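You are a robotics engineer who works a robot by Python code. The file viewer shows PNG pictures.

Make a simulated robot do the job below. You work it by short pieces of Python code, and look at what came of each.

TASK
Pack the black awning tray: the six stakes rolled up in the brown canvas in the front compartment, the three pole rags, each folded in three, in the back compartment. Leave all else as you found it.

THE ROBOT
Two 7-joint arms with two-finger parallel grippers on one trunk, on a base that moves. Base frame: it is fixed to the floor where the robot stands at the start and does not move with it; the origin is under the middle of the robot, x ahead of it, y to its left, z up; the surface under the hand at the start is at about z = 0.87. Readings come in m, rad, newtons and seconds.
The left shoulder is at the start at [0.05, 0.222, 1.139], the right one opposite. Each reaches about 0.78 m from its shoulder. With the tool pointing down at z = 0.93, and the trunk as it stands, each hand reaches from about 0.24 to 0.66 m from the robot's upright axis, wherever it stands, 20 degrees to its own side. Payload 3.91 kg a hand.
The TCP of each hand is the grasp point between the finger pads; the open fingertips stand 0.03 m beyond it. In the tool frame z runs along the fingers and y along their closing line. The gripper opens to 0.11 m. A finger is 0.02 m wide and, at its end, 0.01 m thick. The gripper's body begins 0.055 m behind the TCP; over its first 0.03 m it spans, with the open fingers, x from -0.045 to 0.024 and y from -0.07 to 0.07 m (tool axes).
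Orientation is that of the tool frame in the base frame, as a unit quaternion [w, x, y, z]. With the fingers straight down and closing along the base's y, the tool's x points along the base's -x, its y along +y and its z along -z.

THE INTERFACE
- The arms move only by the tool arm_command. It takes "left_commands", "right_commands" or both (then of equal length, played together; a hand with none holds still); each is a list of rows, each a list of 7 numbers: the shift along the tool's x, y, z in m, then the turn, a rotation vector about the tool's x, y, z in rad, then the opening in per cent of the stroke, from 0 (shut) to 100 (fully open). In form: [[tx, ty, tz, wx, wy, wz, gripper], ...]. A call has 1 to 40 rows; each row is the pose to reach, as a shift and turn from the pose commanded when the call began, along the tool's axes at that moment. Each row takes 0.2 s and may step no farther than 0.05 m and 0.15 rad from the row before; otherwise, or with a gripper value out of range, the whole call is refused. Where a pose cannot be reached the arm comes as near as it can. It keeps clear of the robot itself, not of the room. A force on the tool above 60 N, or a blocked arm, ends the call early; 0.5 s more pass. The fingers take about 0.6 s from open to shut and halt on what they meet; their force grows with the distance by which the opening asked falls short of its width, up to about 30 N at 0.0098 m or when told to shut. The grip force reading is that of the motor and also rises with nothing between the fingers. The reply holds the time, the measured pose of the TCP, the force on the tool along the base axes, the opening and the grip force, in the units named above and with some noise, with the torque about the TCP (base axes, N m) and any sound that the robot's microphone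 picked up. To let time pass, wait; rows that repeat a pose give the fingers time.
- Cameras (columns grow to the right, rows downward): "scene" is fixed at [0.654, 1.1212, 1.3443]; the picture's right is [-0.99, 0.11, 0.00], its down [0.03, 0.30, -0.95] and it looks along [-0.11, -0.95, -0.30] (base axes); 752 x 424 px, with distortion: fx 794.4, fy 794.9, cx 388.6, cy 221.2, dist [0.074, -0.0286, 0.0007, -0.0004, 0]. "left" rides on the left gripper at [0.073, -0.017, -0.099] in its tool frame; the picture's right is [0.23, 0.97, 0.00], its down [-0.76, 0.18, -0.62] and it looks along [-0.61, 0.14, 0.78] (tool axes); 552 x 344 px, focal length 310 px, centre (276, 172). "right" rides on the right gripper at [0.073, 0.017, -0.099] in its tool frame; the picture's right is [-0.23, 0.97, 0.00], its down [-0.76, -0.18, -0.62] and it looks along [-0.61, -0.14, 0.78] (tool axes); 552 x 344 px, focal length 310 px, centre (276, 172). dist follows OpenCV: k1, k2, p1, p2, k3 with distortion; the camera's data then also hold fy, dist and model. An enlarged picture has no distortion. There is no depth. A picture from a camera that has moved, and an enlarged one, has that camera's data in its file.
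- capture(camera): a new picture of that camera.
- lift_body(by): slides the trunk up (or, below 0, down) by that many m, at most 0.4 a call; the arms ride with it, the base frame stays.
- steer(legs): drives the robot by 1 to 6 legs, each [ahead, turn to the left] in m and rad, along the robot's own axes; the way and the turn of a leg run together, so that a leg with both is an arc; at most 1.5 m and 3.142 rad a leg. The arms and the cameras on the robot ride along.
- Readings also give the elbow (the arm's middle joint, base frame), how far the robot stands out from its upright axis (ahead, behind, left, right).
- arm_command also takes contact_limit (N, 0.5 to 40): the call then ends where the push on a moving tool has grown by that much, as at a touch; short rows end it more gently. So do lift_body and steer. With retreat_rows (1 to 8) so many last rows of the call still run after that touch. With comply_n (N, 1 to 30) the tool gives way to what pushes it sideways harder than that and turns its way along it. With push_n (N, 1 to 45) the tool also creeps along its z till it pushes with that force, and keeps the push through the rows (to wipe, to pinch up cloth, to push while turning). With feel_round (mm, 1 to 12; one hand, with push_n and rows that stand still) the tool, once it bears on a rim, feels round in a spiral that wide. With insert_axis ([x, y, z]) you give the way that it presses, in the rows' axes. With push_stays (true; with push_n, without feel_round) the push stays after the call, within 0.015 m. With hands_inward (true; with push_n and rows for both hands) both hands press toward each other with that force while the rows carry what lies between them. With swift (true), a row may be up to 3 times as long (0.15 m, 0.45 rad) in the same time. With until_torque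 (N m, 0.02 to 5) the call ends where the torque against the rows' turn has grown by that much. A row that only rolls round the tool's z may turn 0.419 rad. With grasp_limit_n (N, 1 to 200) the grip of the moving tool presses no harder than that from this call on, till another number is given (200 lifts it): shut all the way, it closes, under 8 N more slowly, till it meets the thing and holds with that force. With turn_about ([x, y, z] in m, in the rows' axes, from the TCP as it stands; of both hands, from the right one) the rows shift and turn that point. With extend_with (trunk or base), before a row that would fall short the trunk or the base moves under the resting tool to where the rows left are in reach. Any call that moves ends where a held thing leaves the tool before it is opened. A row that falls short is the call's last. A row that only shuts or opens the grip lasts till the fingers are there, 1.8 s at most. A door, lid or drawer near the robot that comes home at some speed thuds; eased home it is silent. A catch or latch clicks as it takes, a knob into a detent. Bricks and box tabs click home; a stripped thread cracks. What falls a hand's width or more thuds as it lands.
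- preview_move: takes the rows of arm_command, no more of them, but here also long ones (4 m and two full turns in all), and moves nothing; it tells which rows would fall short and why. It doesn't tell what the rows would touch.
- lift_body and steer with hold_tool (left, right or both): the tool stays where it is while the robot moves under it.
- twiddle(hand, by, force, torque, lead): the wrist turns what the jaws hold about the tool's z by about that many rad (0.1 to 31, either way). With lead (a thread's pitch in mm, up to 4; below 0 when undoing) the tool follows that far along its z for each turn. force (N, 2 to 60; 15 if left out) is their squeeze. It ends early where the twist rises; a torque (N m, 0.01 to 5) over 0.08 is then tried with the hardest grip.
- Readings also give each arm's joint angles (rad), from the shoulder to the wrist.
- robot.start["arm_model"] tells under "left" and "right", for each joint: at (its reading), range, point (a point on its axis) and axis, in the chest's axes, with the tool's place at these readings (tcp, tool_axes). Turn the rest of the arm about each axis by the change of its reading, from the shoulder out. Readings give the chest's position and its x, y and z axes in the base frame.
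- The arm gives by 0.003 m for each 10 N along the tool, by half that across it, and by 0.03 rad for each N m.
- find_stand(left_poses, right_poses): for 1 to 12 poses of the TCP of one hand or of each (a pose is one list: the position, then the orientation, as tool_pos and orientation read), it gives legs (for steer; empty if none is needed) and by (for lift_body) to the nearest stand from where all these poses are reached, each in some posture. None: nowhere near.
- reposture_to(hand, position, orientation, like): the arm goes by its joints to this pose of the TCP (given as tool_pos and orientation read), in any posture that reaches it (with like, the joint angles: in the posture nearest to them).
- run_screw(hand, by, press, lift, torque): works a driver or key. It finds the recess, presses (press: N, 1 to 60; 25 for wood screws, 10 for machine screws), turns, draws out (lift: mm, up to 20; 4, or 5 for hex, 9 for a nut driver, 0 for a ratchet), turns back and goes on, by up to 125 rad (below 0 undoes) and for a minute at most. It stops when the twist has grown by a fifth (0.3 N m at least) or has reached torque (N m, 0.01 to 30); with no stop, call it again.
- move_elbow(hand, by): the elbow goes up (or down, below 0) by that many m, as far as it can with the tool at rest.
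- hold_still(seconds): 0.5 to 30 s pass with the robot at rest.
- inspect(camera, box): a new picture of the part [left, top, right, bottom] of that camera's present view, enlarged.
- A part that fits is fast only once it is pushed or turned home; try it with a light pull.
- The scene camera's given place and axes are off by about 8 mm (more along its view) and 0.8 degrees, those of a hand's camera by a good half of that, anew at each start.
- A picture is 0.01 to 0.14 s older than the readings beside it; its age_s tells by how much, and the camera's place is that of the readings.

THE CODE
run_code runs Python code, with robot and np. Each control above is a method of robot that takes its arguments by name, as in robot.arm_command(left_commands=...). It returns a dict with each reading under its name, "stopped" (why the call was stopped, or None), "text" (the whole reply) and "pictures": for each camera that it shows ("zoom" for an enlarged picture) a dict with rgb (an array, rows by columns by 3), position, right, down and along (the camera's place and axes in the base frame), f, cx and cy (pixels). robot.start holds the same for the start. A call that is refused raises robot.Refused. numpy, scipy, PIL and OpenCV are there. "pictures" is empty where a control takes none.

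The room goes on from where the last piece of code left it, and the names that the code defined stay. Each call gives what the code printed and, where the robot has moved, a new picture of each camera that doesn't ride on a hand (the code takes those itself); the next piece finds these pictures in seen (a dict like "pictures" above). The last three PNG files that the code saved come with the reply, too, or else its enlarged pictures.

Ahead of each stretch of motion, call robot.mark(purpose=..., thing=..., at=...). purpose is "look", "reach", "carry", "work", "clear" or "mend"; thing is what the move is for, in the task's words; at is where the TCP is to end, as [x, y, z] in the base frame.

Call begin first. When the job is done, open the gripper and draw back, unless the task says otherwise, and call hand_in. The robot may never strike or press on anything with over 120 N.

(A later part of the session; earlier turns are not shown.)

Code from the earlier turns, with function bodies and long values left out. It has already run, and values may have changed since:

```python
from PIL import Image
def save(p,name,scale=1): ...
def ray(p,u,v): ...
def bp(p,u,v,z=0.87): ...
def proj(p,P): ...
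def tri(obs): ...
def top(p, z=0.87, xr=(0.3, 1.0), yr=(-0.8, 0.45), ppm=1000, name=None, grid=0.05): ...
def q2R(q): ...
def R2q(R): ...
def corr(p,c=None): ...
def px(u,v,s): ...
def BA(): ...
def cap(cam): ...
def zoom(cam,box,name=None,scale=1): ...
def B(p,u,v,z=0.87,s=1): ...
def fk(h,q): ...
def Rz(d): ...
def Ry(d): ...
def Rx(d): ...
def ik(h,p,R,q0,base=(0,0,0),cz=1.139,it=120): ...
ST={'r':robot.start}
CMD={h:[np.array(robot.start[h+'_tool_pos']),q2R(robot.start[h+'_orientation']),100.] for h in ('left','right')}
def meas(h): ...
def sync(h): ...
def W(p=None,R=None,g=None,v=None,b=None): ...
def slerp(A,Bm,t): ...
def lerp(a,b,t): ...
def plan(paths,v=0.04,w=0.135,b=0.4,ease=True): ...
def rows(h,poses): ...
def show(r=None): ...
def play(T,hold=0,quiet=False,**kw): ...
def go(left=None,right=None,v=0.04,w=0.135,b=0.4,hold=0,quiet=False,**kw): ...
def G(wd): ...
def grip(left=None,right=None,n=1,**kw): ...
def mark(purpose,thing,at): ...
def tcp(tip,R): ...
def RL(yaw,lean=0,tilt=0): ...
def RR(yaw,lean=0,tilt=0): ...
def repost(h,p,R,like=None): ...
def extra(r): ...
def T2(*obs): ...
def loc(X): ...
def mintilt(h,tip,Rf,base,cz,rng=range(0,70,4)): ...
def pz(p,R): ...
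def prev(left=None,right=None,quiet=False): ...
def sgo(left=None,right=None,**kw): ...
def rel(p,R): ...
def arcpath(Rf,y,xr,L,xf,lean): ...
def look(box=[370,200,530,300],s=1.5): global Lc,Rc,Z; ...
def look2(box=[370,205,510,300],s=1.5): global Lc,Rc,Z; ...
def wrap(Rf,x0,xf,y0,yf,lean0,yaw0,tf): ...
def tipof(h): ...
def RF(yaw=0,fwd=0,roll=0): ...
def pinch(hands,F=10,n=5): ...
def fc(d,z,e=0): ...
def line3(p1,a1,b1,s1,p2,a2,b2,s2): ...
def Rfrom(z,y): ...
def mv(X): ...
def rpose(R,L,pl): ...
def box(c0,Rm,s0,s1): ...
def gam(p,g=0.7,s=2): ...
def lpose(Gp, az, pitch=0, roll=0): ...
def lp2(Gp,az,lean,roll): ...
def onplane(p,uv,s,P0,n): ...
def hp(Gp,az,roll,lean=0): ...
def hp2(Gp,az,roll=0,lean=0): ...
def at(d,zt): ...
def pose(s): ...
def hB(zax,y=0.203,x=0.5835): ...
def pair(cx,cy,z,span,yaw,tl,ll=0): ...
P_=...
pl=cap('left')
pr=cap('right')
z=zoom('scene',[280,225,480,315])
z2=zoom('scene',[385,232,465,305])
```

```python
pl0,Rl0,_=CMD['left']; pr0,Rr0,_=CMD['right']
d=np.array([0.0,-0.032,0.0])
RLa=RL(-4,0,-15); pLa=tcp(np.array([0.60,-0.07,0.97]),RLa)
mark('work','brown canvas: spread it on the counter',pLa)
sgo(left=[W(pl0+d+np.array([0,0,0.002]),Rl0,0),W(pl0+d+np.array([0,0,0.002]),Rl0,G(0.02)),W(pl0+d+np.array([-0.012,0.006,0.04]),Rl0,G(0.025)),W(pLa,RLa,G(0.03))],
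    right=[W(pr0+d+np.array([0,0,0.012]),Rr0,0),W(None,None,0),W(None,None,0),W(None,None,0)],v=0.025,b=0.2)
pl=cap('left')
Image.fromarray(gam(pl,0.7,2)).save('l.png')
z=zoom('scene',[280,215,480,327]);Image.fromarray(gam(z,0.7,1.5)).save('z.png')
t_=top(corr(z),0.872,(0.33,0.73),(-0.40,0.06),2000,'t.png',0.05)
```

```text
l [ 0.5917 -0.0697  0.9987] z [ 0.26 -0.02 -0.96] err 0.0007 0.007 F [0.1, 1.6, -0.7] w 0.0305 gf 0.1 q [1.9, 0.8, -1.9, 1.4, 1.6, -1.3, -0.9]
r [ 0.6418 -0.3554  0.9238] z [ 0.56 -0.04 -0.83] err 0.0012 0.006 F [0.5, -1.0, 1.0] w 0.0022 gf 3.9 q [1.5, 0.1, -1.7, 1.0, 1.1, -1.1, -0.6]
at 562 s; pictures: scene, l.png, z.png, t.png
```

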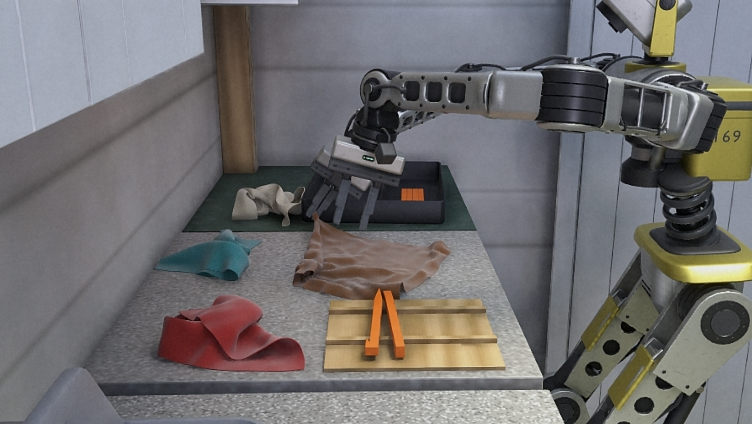

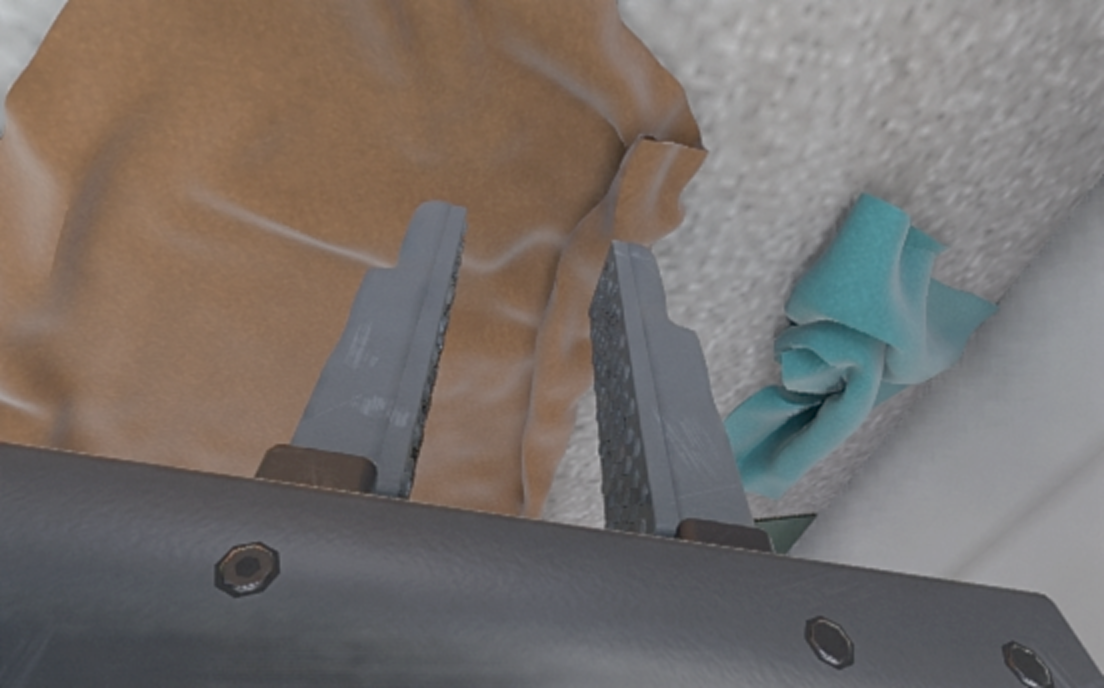

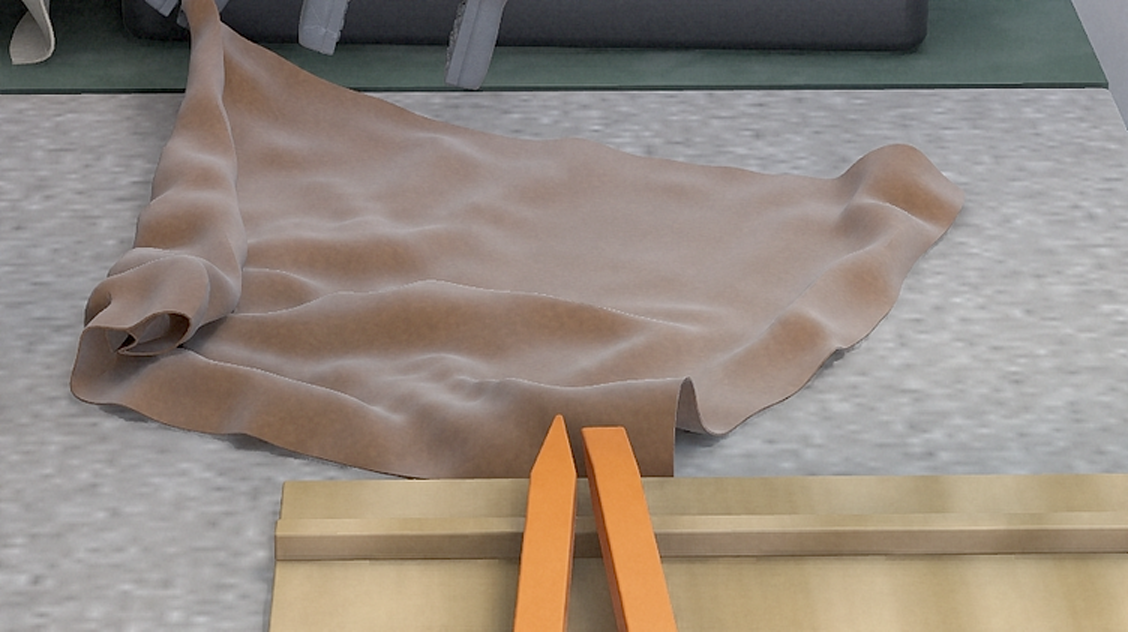

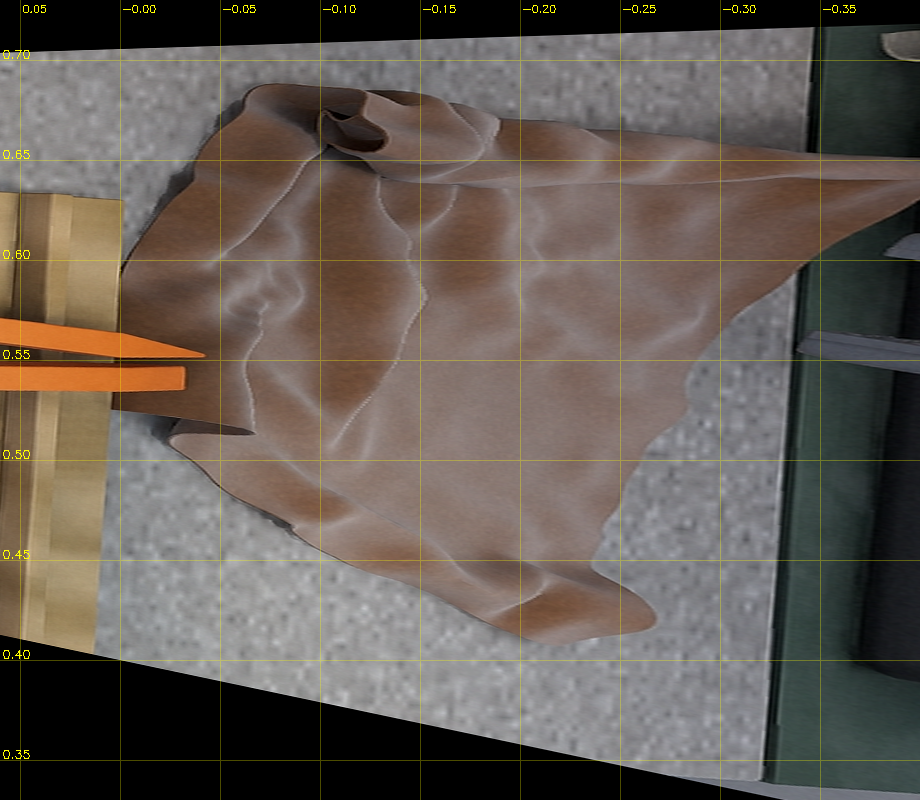

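```python
pr0,Rr0,_=CMD['right']; pl0,Rl0,_=CMD['left']
RRa=RR(-25,0,0); pRa=tcp(np.array([0.43,-0.235,0.93]),RRa)
RLa=RL(-25,0,0); pLa=tcp(np.array([0.50,-0.035,0.955]),RLa)
mark('reach','brown canvas: its two near corners',pRa)
sgo(right=[W(pr0+np.array([0,0,-0.012]),Rr0,G(0.016)),W(pr0+np.array([-0.02,0.0,0.035]),Rr0,G(0.025)),W(pRa,RRa,G(0.035))],
    left=[W(pl0,Rl0,G(0.03)),W(pl0*0.7+pLa*0.3,slerp(Rl0,RLa,0.3),G(0.03)),W(pLa,RLa,G(0.03))],v=0.035,b=0.3)
pl=cap('left'); pr=cap('right')
Image.fromarray(gam(pl,0.7,2)).save('l.png')
Image.fromarray(gam(pr,0.7,2)).save('r.png')
z=zoom('scene',[280,215,480,327]);Image.fromarray(gam(z,0.7,1.5)).save('z.png')
```

```text
l [ 0.5004 -0.035   0.9842] z [-0.  0. -1.] err 0.0009 0.006 F [0.5, 0.7, 1.2] w 0.0305 gf 0.1 q [1.9, 0.9, -1.9, 1.7, 1.8, -1.5, -1.2]
r [ 0.4298 -0.2351  0.9586] z [ 0. -0. -1.] err 0.0014 0.003 F [-1.2, -1.0, 1.6] w 0.0345 gf 0.0 q [1.6, 0.0, -1.6, 1.4, 1.6, -1.6, 0.1]
at 564 s; pictures: scene, l.png, r.png, z.png
```

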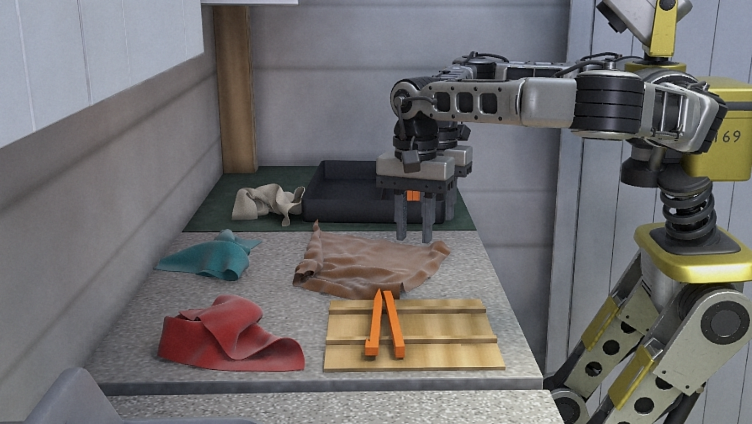

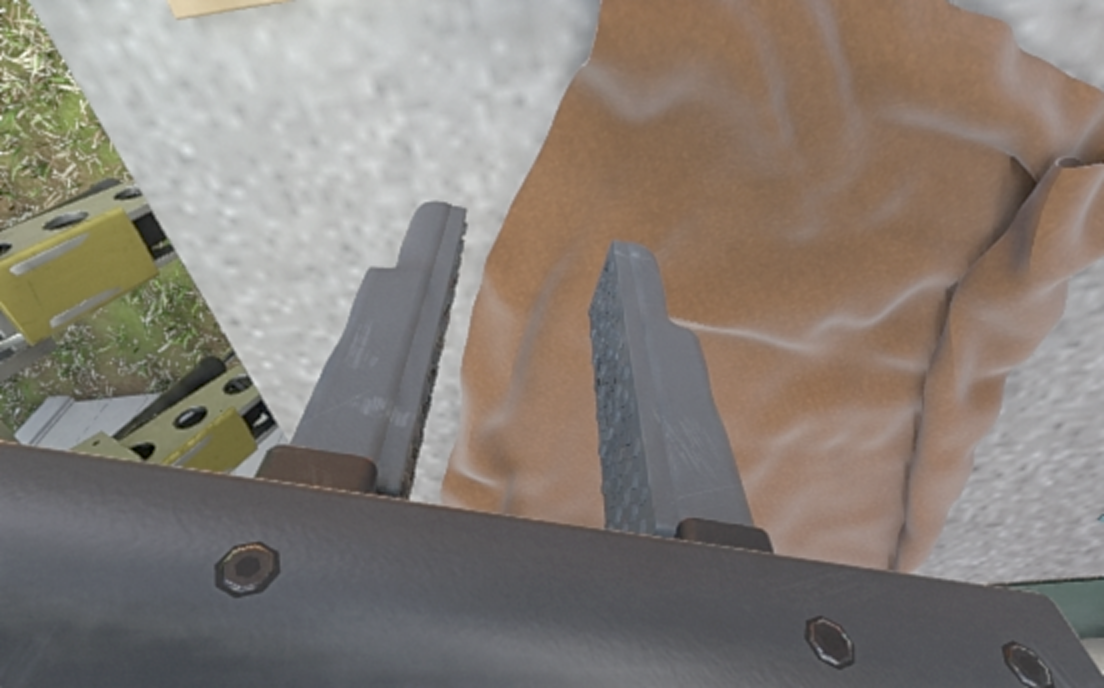

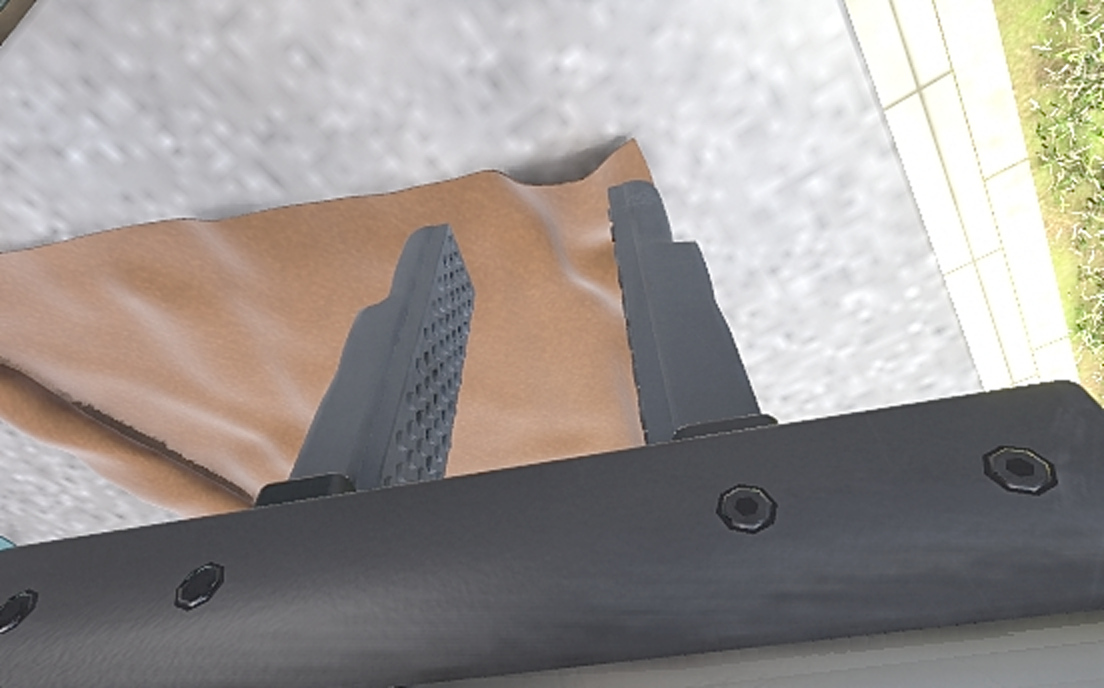

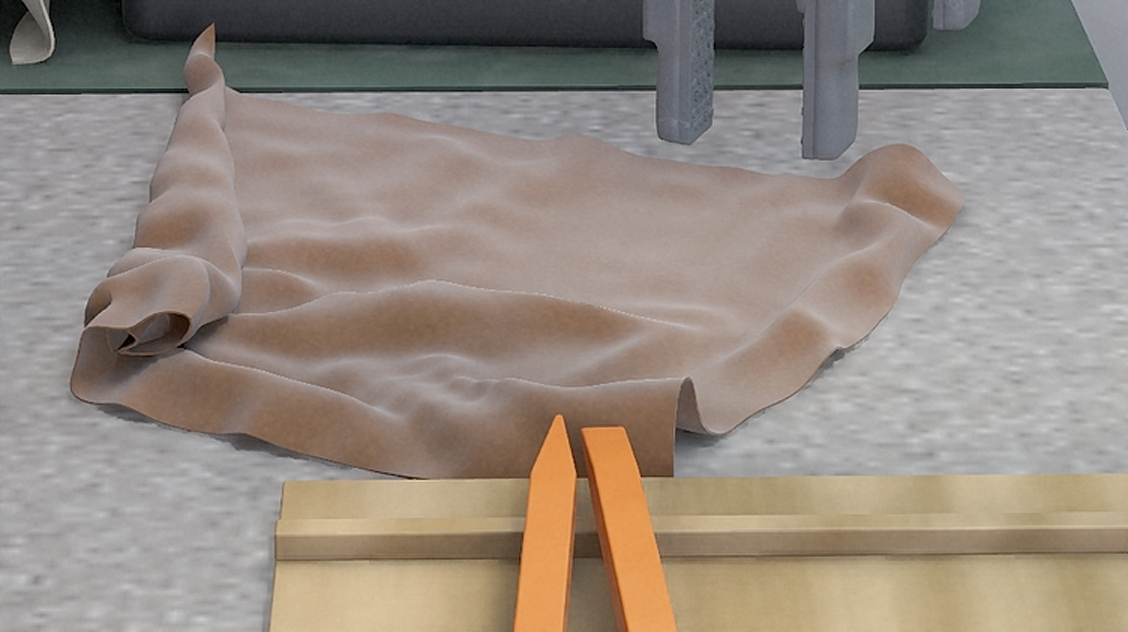

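```python
for uv,zz_ in [((634,138),0.872),((655,185),0.872),((500,172),0.872),((570,182),0.885),((190,219),0.872),((640,440),0.872)]: print(uv,B(pr,*uv,zz_,2))
print(T2((z,893,144,1.5),(pr,575,181,2)))
print(B(z,965,195,0.872,1.5))
```

```text
(634, 138) [ 0.4069 -0.2215  0.872 ]
(655, 185) [ 0.41   -0.2053  0.872 ]
(500, 172) [ 0.4448 -0.2381  0.872 ]
(570, 182) [ 0.4267 -0.227   0.885 ]
(190, 219) [ 0.5333 -0.288   0.872 ]
(640, 440) [ 0.4769 -0.1122  0.872 ]
(array([ 0.4272, -0.2268,  0.8855]), array([0.0019, 0.0019]))
[ 0.4074 -0.2152  0.872 ]
at 564 s; pictures: none, as the robot has not moved
```

```python
RRa=RR(-27,0,0); g=np.array([0.4235,-0.2205,0.8722])
mark('reach','brown canvas: its near right corner',tcp(g,RRa))
sgo(right=[W(tcp(g+np.array([0,0,0.025]),RRa),RRa,G(0.036)),W(tcp(g,RRa),RRa,G(0.036),v=0.015)],v=0.03,quiet=True)
grip(right=0,n=1)
RRb=RR(-8,0,0); pRb=tcp(np.array([0.372,-0.315,0.89]),RRb)
mark('work','brown canvas: draw it straight',pRb)
sgo(right=[W(tcp(g+np.array([-0.008,-0.012,0.016]),RRa),RRa,0),W(pRb,RRb,0)],v=0.025)
pl=cap('left'); pr=cap('right')
Image.fromarray(gam(pl,0.7,2)).save('l.png')
Image.fromarray(gam(pr,0.7,2)).save('r.png')
z=zoom('scene',[290,205,500,323]);Image.fromarray(gam(z,0.7,1.5)).save('z.png')
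```

```text
l [ 0.5003 -0.0352  0.9844] z [-0.  0. -1.] err 0.0007 0.006 F [0.2, 0.5, 1.4] w 0.0305 gf 0.0 q [1.9, 0.9, -1.9, 1.7, 1.8, -1.5, -1.2]
r [ 0.4235 -0.2203  0.9013] z [-0. -0. -1.] err 0.0009 0.004 F [-0.3, -1.2, 3.2] w 0.0073 gf 28.1 q [1.5, -0.0, -1.6, 1.3, 1.5, -1.5, 0.2]
l [ 0.5004 -0.0352  0.9842] z [-0.  0. -1.] err 0.0009 0.006 F [1.1, 0.6, 0.2] w 0.0305 gf 0.1 q [1.9, 0.9, -1.9, 1.7, 1.8, -1.5, -1.2]
r [ 0.3712 -0.3152  0.9188] z [ 0.01 -0.   -1.  ] err 0.0015 0.009 F [-0.7, 1.1, 0.0] w 0.0075 gf 27.9 q [1.5, 0.3, -1.6, 1.8, 1.5, -1.5, -0.0]
at 568 s; pictures: scene, l.png, r.png, z.png
```

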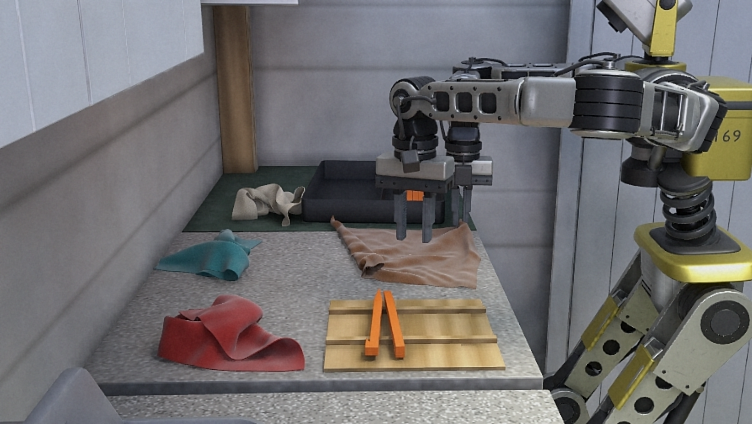

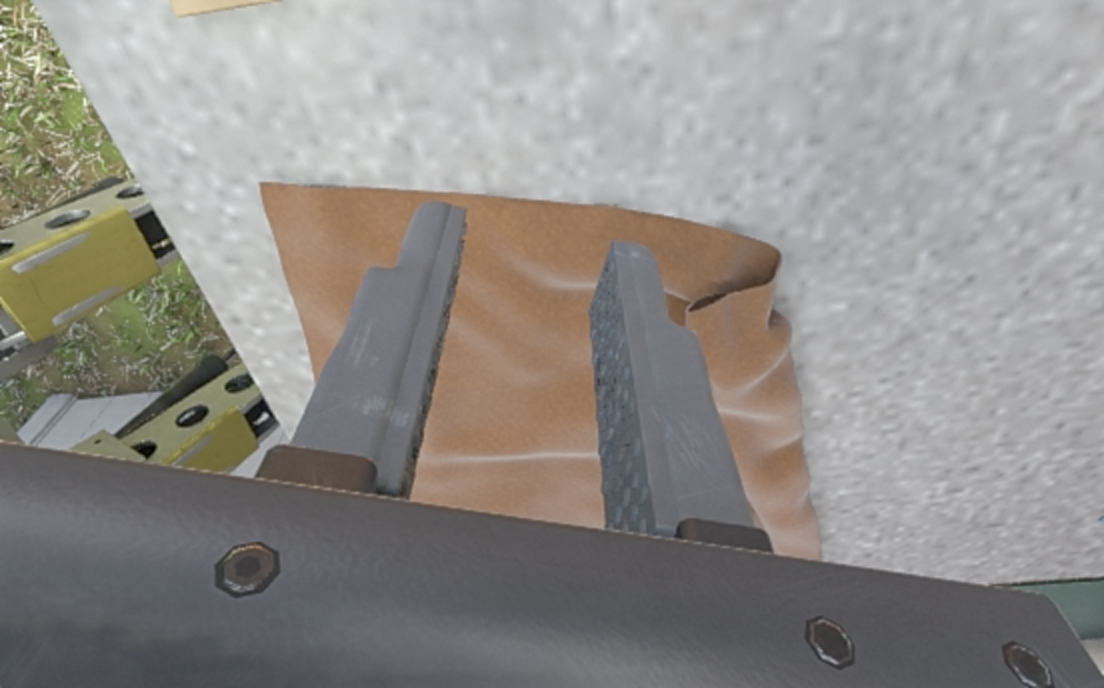

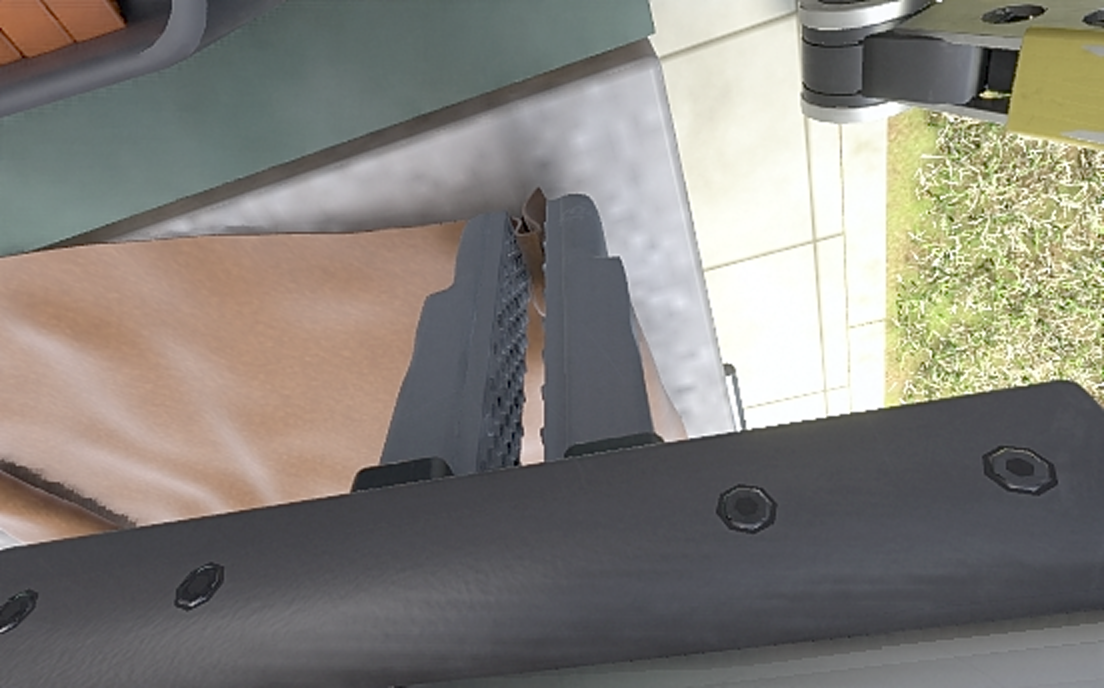

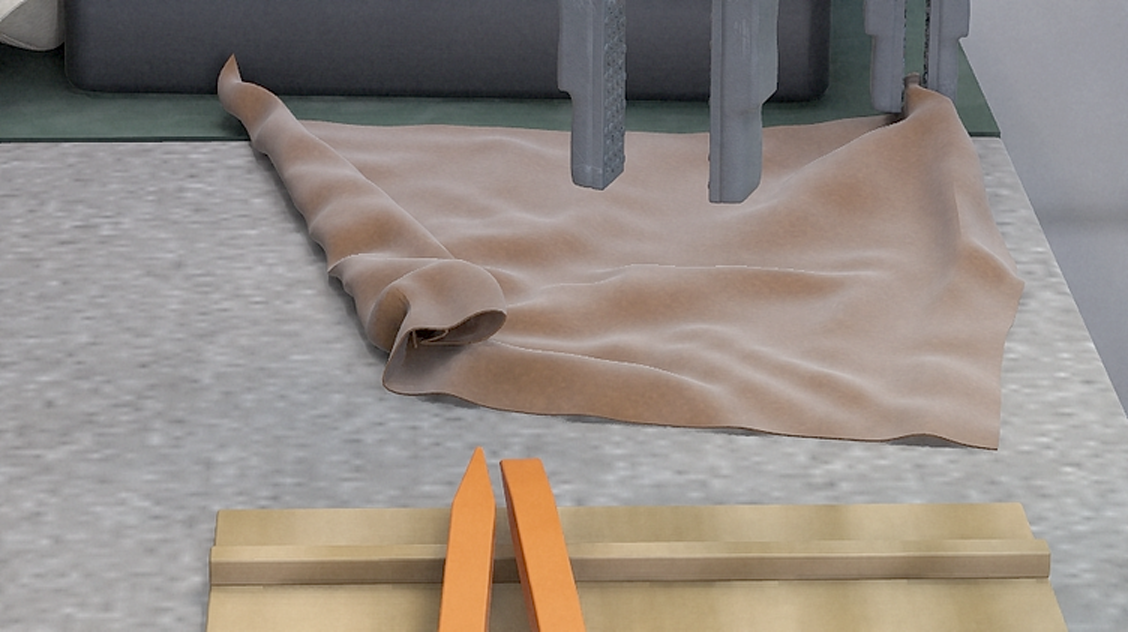

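```python
for uv,zz_ in [((260,183),0.872),((610,205),0.872),((778,255),0.875),((688,308),0.89),((315,372),0.872),((818,555),0.875),((748,505),0.875)]: print(uv,B(pl,*uv,zz_,2))
for uv,zz_ in [((998,448),0.872),((1023,287),0.875),((385,388),0.872),((505,325),0.885),((455,256),0.875),((300,122),0.874),((232,55),0.895),((330,268),0.875)]: print(uv,B(z,*uv,zz_,1.5))
t_=top(corr(z),0.872,(0.33,0.73),(-0.42,0.04),2000,'t.png',0.05)
```

```text
(260, 183) [ 0.4004 -0.0324  0.872 ]
(610, 205) [ 0.5174 -0.0654  0.872 ]
(778, 255) [ 0.575  -0.0965  0.875 ]
(688, 308) [ 0.5391 -0.1025  0.89  ]
(315, 372) [ 0.3811 -0.1165  0.872 ]
(818, 555) [ 0.6    -0.2989  0.875 ]
(748, 505) [ 0.5622 -0.2448  0.875 ]
(998, 448) [ 0.4004 -0.0276  0.872 ]
(1023, 287) [ 0.366  -0.1554  0.875 ]
(385, 388) [ 0.5767 -0.092   0.872 ]
(505, 325) [ 0.5385 -0.1087  0.885 ]
(455, 256) [ 0.5464 -0.2015  0.875 ]
(300, 122) [ 0.5903 -0.354   0.874 ]
(232, 55) [ 0.614  -0.3706  0.895 ]
(330, 268) [ 0.588  -0.1934  0.875 ]
at 568 s; pictures: t.png
```

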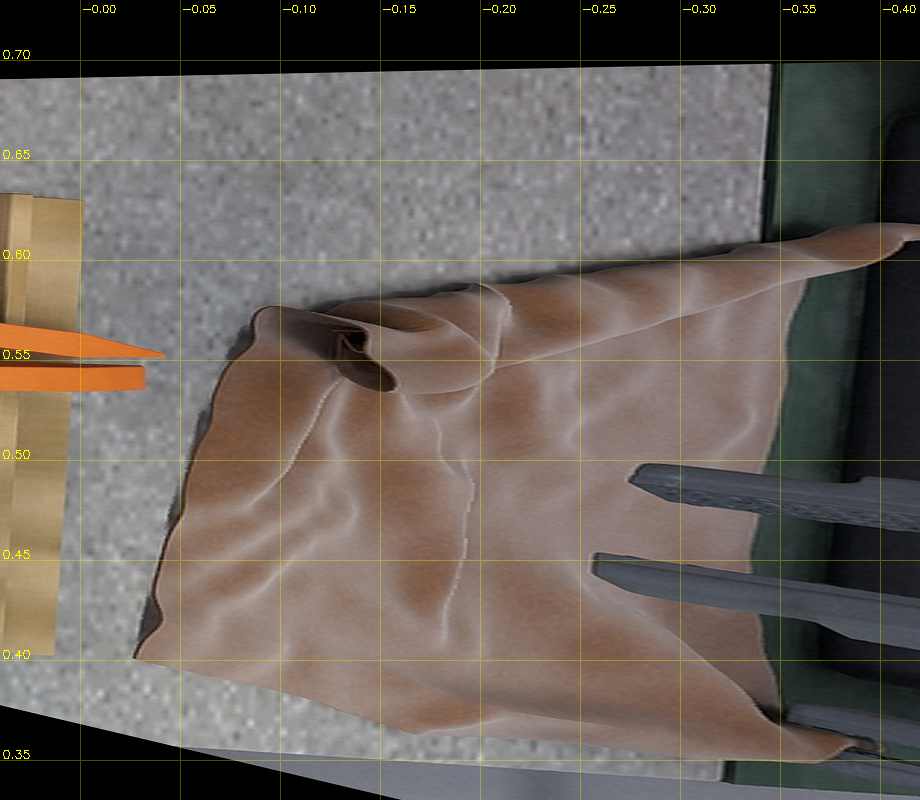

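```python
pr0,Rr0,_=CMD['right']; pl0,Rl0,_=CMD['left']
RRk=RR(-75,12,0); ak=np.array([0.395,-0.185,0.8765])
def rake(x,y,lean,zt=0.8745):
    R=hp2(np.zeros(3),8,0,lean)[1]; return tcp(np.array([x,y,zt+0.01*np.sin(np.radians(lean))]),R),R
pk,Rk_=rake(0.515,-0.155,3,0.90); pk2,_=rake(0.515,-0.155,3,0.8755)
dn=tcp(np.array([0.364,-0.322,0.875]),Rr0)
mark('work','brown canvas: hold it down and smooth the far hem open',tcp(ak,RRk))
sgo(right=[W(dn,Rr0,0),W(dn,Rr0,G(0.02)),W(dn+np.array([0,0.005,0.035]),Rr0,G(0.02)),W(tcp(ak+np.array([0,0,0.025]),RRk),RRk,0),W(tcp(ak,RRk),RRk,0,v=0.015)],
    left=[W(pl0,Rl0),W(pl0,Rl0),W(pl0+np.array([0.01,-0.02,-0.005]),slerp(Rl0,Rk_,0.2),G(0.04)),W(pk,Rk_,G(0.06)),W(pk2,Rk_,G(0.06))],v=0.03,b=0.25)
r=play({'right':[tuple(CMD['right'])]*5},push_n=7,push_stays=True)
pl=cap('left')
Image.fromarray(gam(pl,0.7,2)).save('l.png')
z=zoom('scene',[290,205,500,323]);Image.fromarray(gam(z,0.7,1.5)).save('z.png')
```

```text
l [ 0.5127 -0.1556  0.9054] z [ 0.05  0.01 -1.  ] err 0.0010 0.006 F [-0.5, 1.8, -0.3] w 0.061 gf 0.1 q [1.7, 0.6, -1.9, 1.6, 1.6, -1.3, -1.9]
r [ 0.3894 -0.1867  0.9045] z [ 0.2   0.05 -0.98] err 0.0014 0.004 F [-1.1, -0.5, 3.0] w 0.0 gf 23.4 q [1.5, -0.1, -1.6, 1.6, 1.3, -1.4, 1.3]
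l [ 0.5128 -0.1555  0.9059] z [ 0.05  0.01 -1.  ] err 0.0007 0.005 F [-0.6, 1.8, -0.3] w 0.061 gf 0.1 q [1.7, 0.6, -1.9, 1.6, 1.6, -1.3, -1.9]
r [ 0.39   -0.1865  0.9022] z [ 0.2   0.05 -0.98] err 0.0038 0.002 F [-1.3, -1.3, 6.3] w 0.0 gf 23.8 q [1.5, -0.1, -1.6, 1.6, 1.3, -1.4, 1.3]
at 572 s; pictures: scene, l.png, z.png
```

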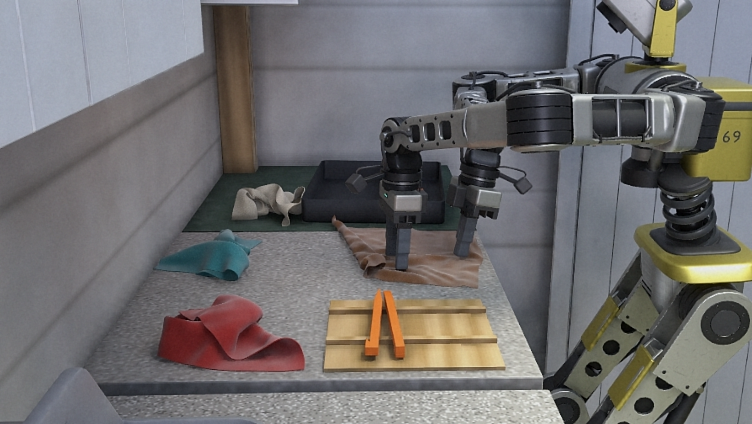

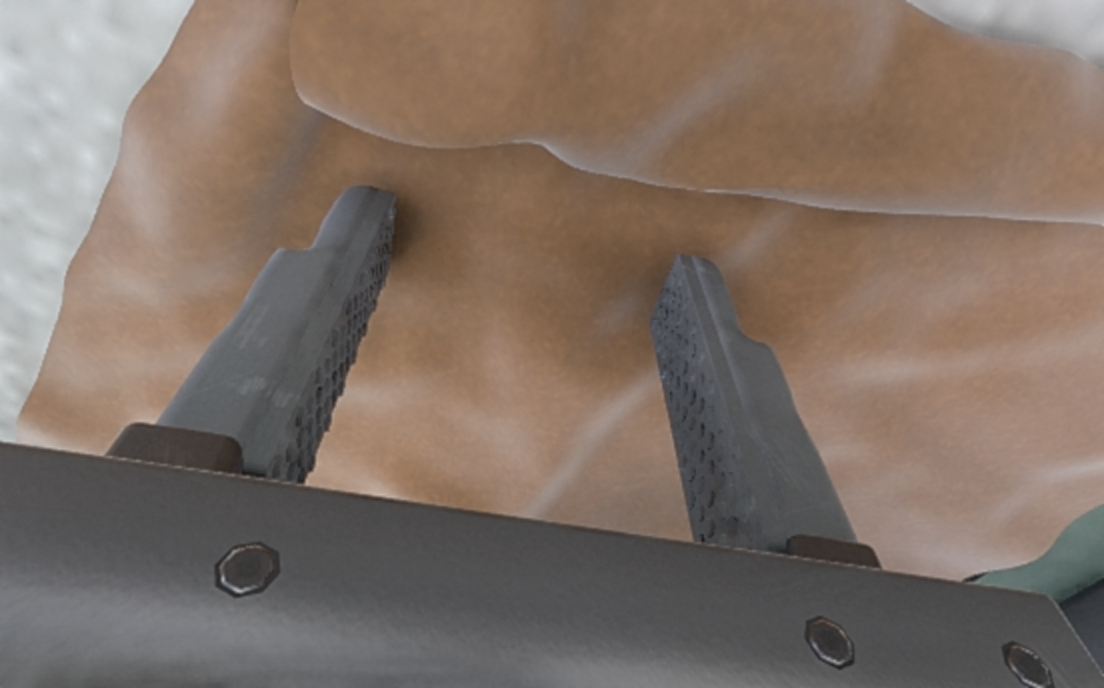

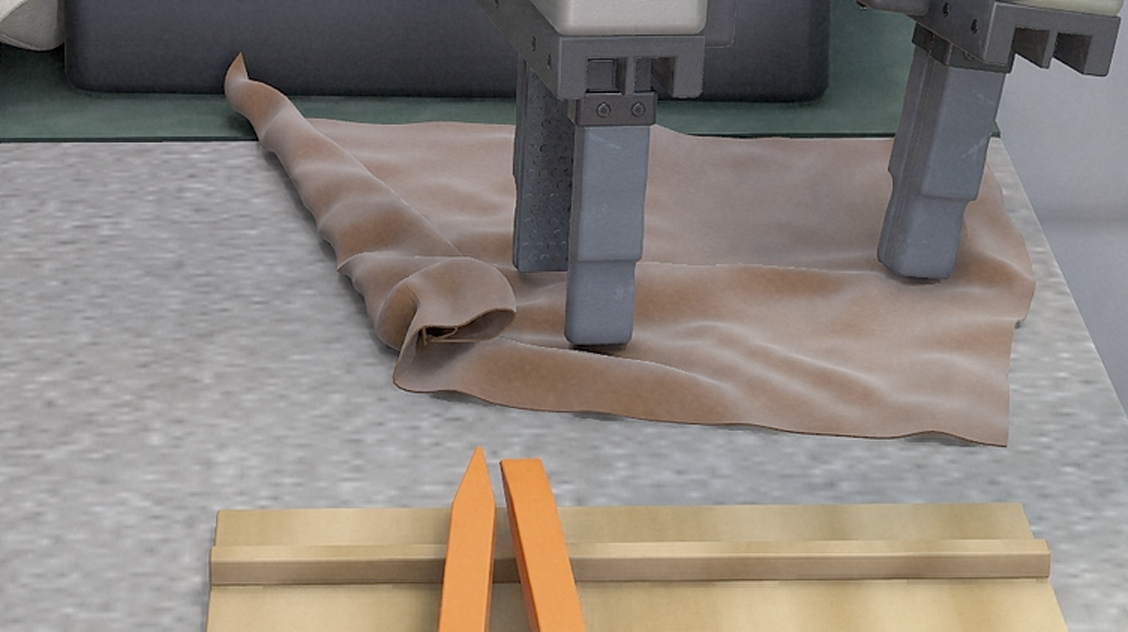

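```python
Wk=[W(*rake(0.56,-0.153,12,0.8745),G(0.06)),W(*rake(0.63,-0.150,24,0.8745),G(0.065)),W(*rake(0.70,-0.15,33,0.8745),G(0.07))]
mark('work','brown canvas: smooth the far hem open',Wk[-1]['p'])
sgo(left=Wk,v=0.02)
pl=cap('left')
Image.fromarray(gam(pl,0.7,2)).save('l.png')
z=zoom('scene',[260,195,500,330]);Image.fromarray(gam(z,0.7,1.5)).save('z.png')
```

```text
l [ 0.6835 -0.1529  0.9052] z [ 0.54  0.08 -0.84] err 0.0007 0.004 F [-2.2, 0.2, -1.1] w 0.071 gf 0.0 q [1.6, 0.4, -1.9, 1.1, 1.2, -1.0, -2.0]
r [ 0.3901 -0.1865  0.9021] z [ 0.2   0.05 -0.98] err 0.0039 0.002 F [-1.5, -1.1, 6.8] w 0.0 gf 23.5 q [1.5, -0.1, -1.7, 1.6, 1.3, -1.4, 1.3]
at 575 s; pictures: scene, l.png, z.png
```

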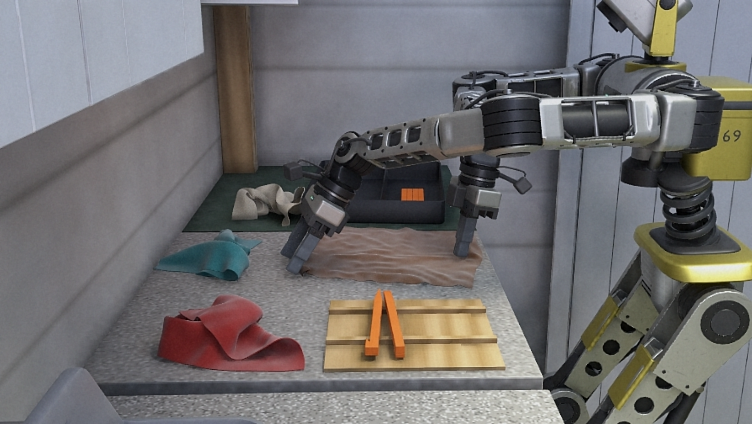

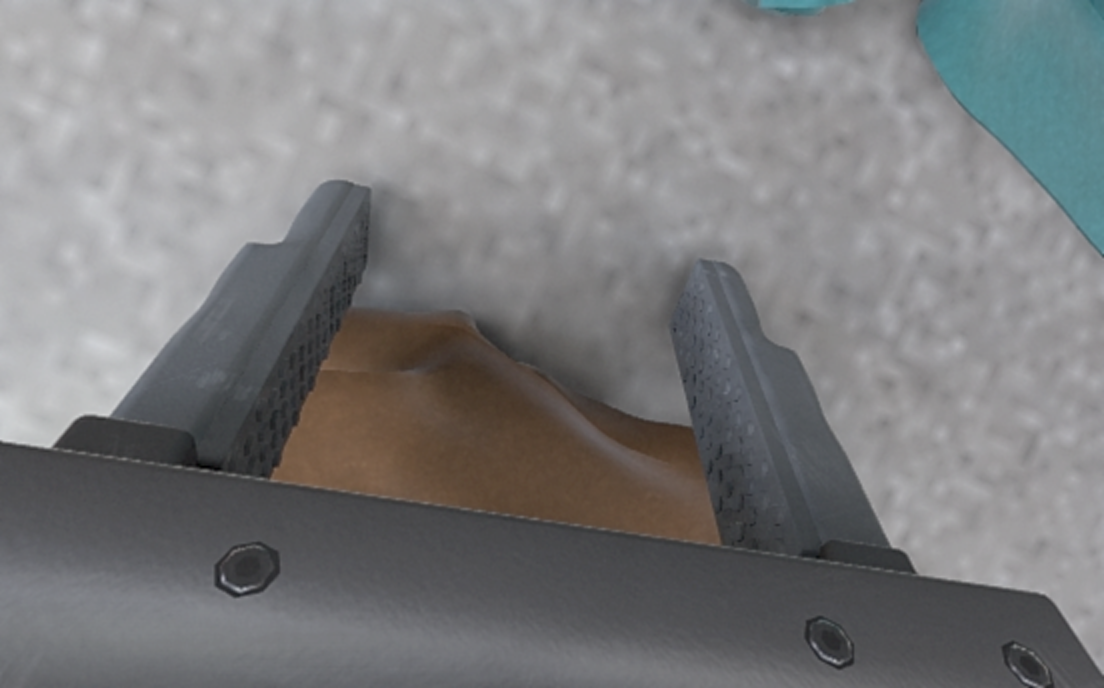

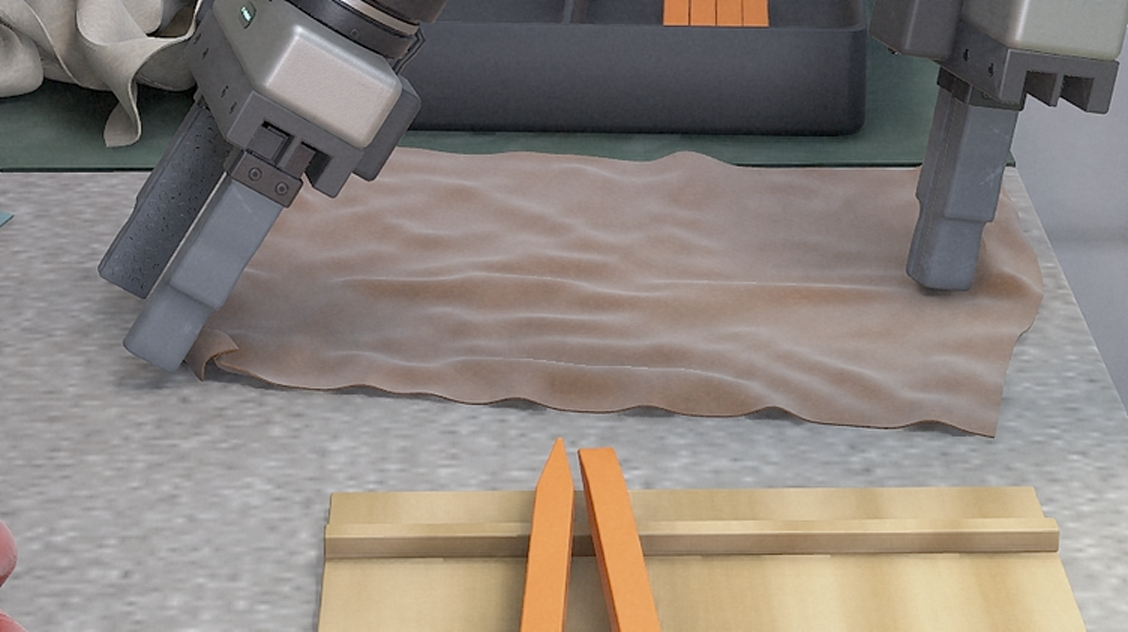

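```python
sync('right')
pr0,Rr0,_=CMD['right']; pl0,Rl0,_=CMD['left']
RR4=RR(-6,0,0); g4=np.array([0.441,-0.497,0.876])
RL2=RL(-5,0,0); g2=np.array([0.561,0.118,0.882])
mark('reach','stakes: the four in the tray and the pair on the rack',tcp(g4,RR4))
sgo(right=[W(pr0+np.array([0,-0.005,0.035]),Rr0,G(0.01)),W(tcp(np.array([0.425,-0.36,0.965]),RR4),slerp(Rr0,RR4,0.6),G(0.05)),W(tcp(g4+np.array([0,0,0.07]),RR4),RR4,G(0.066))],
    left=[W(pl0+np.array([-0.005,0.0,0.04]),Rl0,G(0.07)),W(np.array([0.61,0.0,0.985]),slerp(Rl0,RL2,0.6),G(0.06)),W(tcp(g2+np.array([0,0,0.05]),RL2),RL2,G(0.052))],v=0.04)
pl=cap('left'); pr=cap('right')
Image.fromarray(gam(pl,0.7,2)).save('l.png')
Image.fromarray(gam(pr,0.7,2)).save('r.png')
z=zoom('scene',[280,205,500,329])
t_=top(corr(z),0.872,(0.33,0.73),(-0.42,0.04),2000,'t.png',0.05)
```

```text
l [0.5609 0.1183 0.9617] z [ 0.   -0.01 -1.  ] err 0.0004 0.007 F [1.6, -1.1, 1.0] w 0.052 gf 0.0 q [1.8, 1.0, -1.9, 1.2, 1.7, -1.5, -1.4]
r [ 0.4406 -0.4972  0.9752] z [-0. -0. -1.] err 0.0009 0.002 F [-0.2, 0.0, 0.4] w 0.067 gf 0.0 q [1.6, 0.7, -1.5, 1.7, 1.6, -1.6, -0.6]
at 578 s; pictures: scene, l.png, r.png, t.png
```

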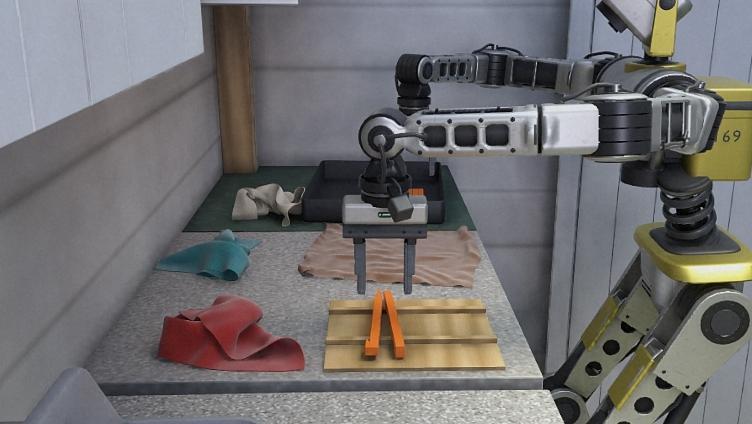

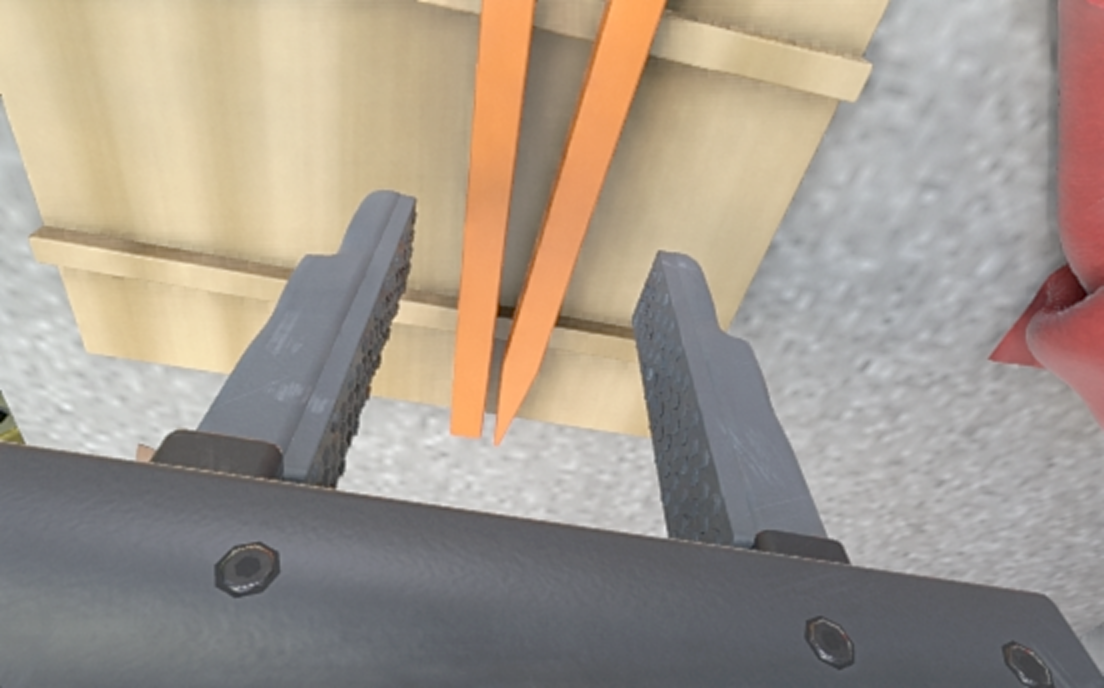

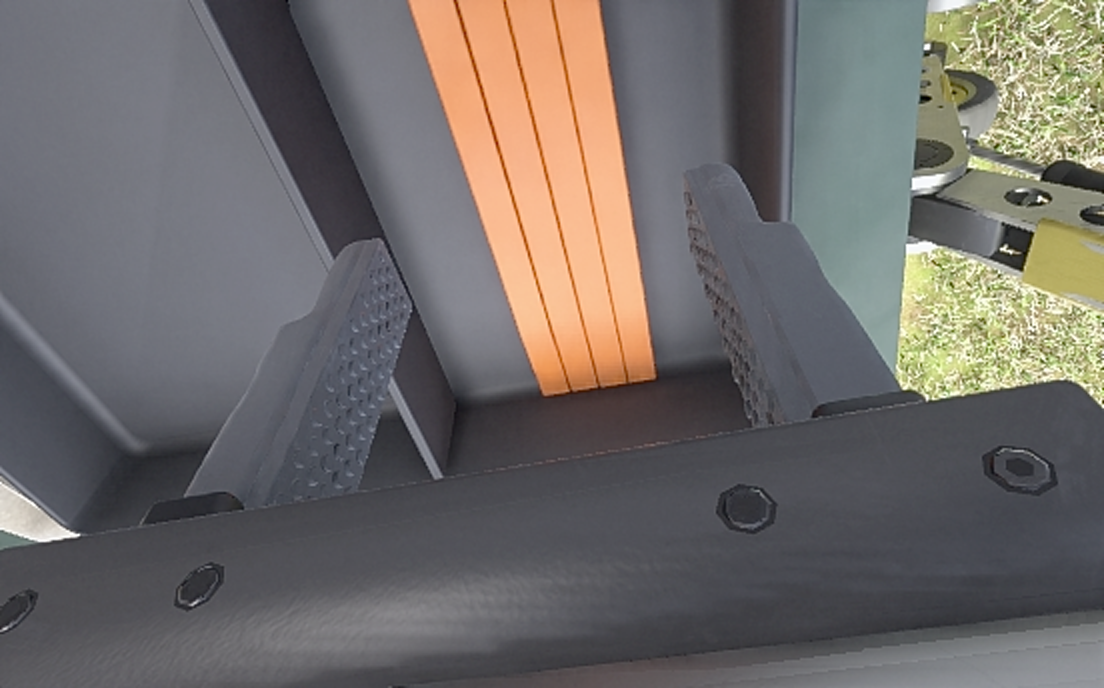

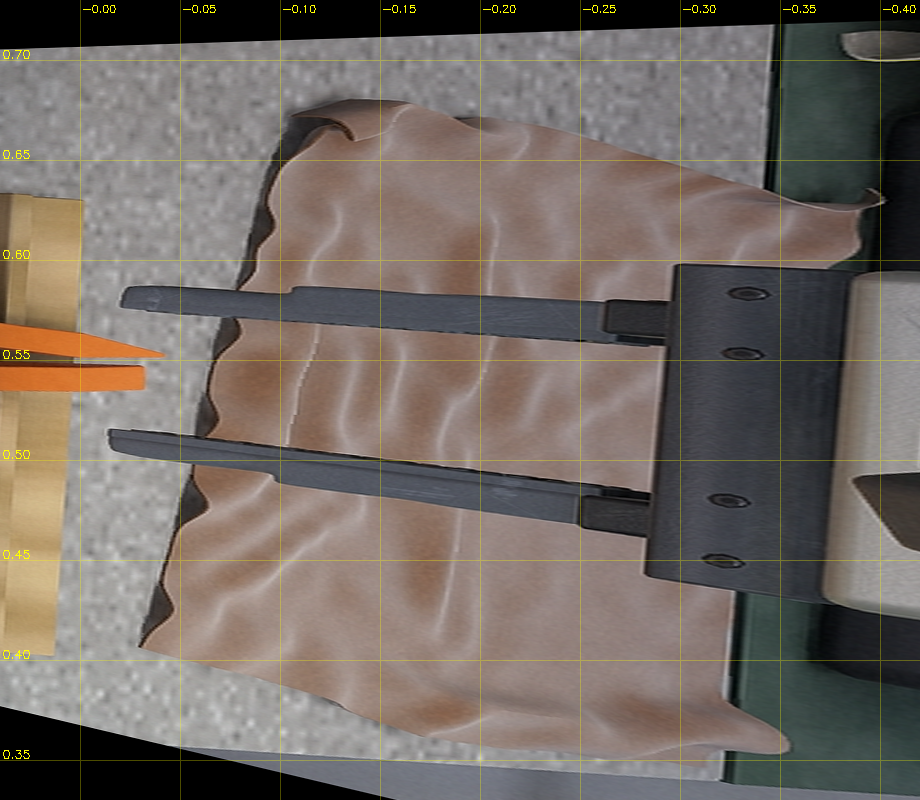

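```python
for uv,zz_ in [((541,395),0.882),((656,380),0.882),((409,2),0.889),((598,2),0.889)]: print(uv,B(pr,*uv,zz_,2))
for uv,zz_ in [((481,2),0.896),((535,2),0.896),((610,2),0.896),((665,2),0.896),((452,434),0.891),((480,436),0.891),((498,444),0.896)]: print(uv,B(pl,*uv,zz_,2))
```

```text
(541, 395) [ 0.4775 -0.3977  0.882 ]
(656, 380) [ 0.4308 -0.3902  0.882 ]
(409, 2) [ 0.4603 -0.5454  0.889 ]
(598, 2) [ 0.4142 -0.5294  0.889 ]
(481, 2) [0.5414 0.1613 0.896 ]
(535, 2) [0.5533 0.1631 0.896 ]
(610, 2) [0.5698 0.1654 0.896 ]
(665, 2) [0.5819 0.1672 0.896 ]
(452, 434) [0.5406 0.0151 0.891 ]
(480, 436) [0.5511 0.0155 0.891 ]
(498, 444) [0.558  0.0175 0.896 ]
at 578 s; pictures: none, as the robot has not moved
```

```python
RR4=RR(-6.6,0,0); g4=np.array([0.442,-0.497,0.8765])
RL2=RL(-4,0,0); g2=np.array([0.5585,0.118,0.8865])
mark('reach','stakes: the four in the tray and the pair on the rack',tcp(g4,RR4))
sgo(right=[W(tcp(g4+np.array([0,0,0.02]),RR4),RR4,G(0.064)),W(tcp(g4,RR4),RR4,G(0.064),v=0.012)],
    left=[W(tcp(g2+np.array([0,0,0.015]),RL2),RL2,G(0.046)),W(tcp(g2,RL2),RL2,G(0.046))],v=0.03,quiet=True)
go(right=[W(g=G(0.052))],left=[W(g=G(0.036))],quiet=True)
go(right=[W(g=G(0.048))],left=[W(g=G(0.028))],quiet=True)
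grip(left=0,right=0,n=1)
pl=cap('left'); pr=cap('right')
Image.fromarray(gam(pl,0.7,2)).save('l.png')
Image.fromarray(gam(pr,0.7,2)).save('r.png')
zz=zoom('scene',[330,270,460,370]);Image.fromarray(gam(zz,0.8,1.5)).save('z.png')
```

```text
l [0.5588 0.1184 0.9159] z [ 0.   -0.01 -1.  ] err 0.0008 0.010 F [-1.0, 0.8, 2.8] w 0.0227 gf 30.3 q [1.7, 1.0, -1.9, 1.2, 1.7, -1.4, -1.4]
r [ 0.4417 -0.4972  0.9059] z [ 0.  0. -1.] err 0.0007 0.001 F [-1.6, 0.5, 3.5] w 0.0465 gf 29.9 q [1.5, 0.7, -1.6, 1.7, 1.5, -1.5, -0.6]
at 589 s; pictures: scene, l.png, r.png, z.png
```

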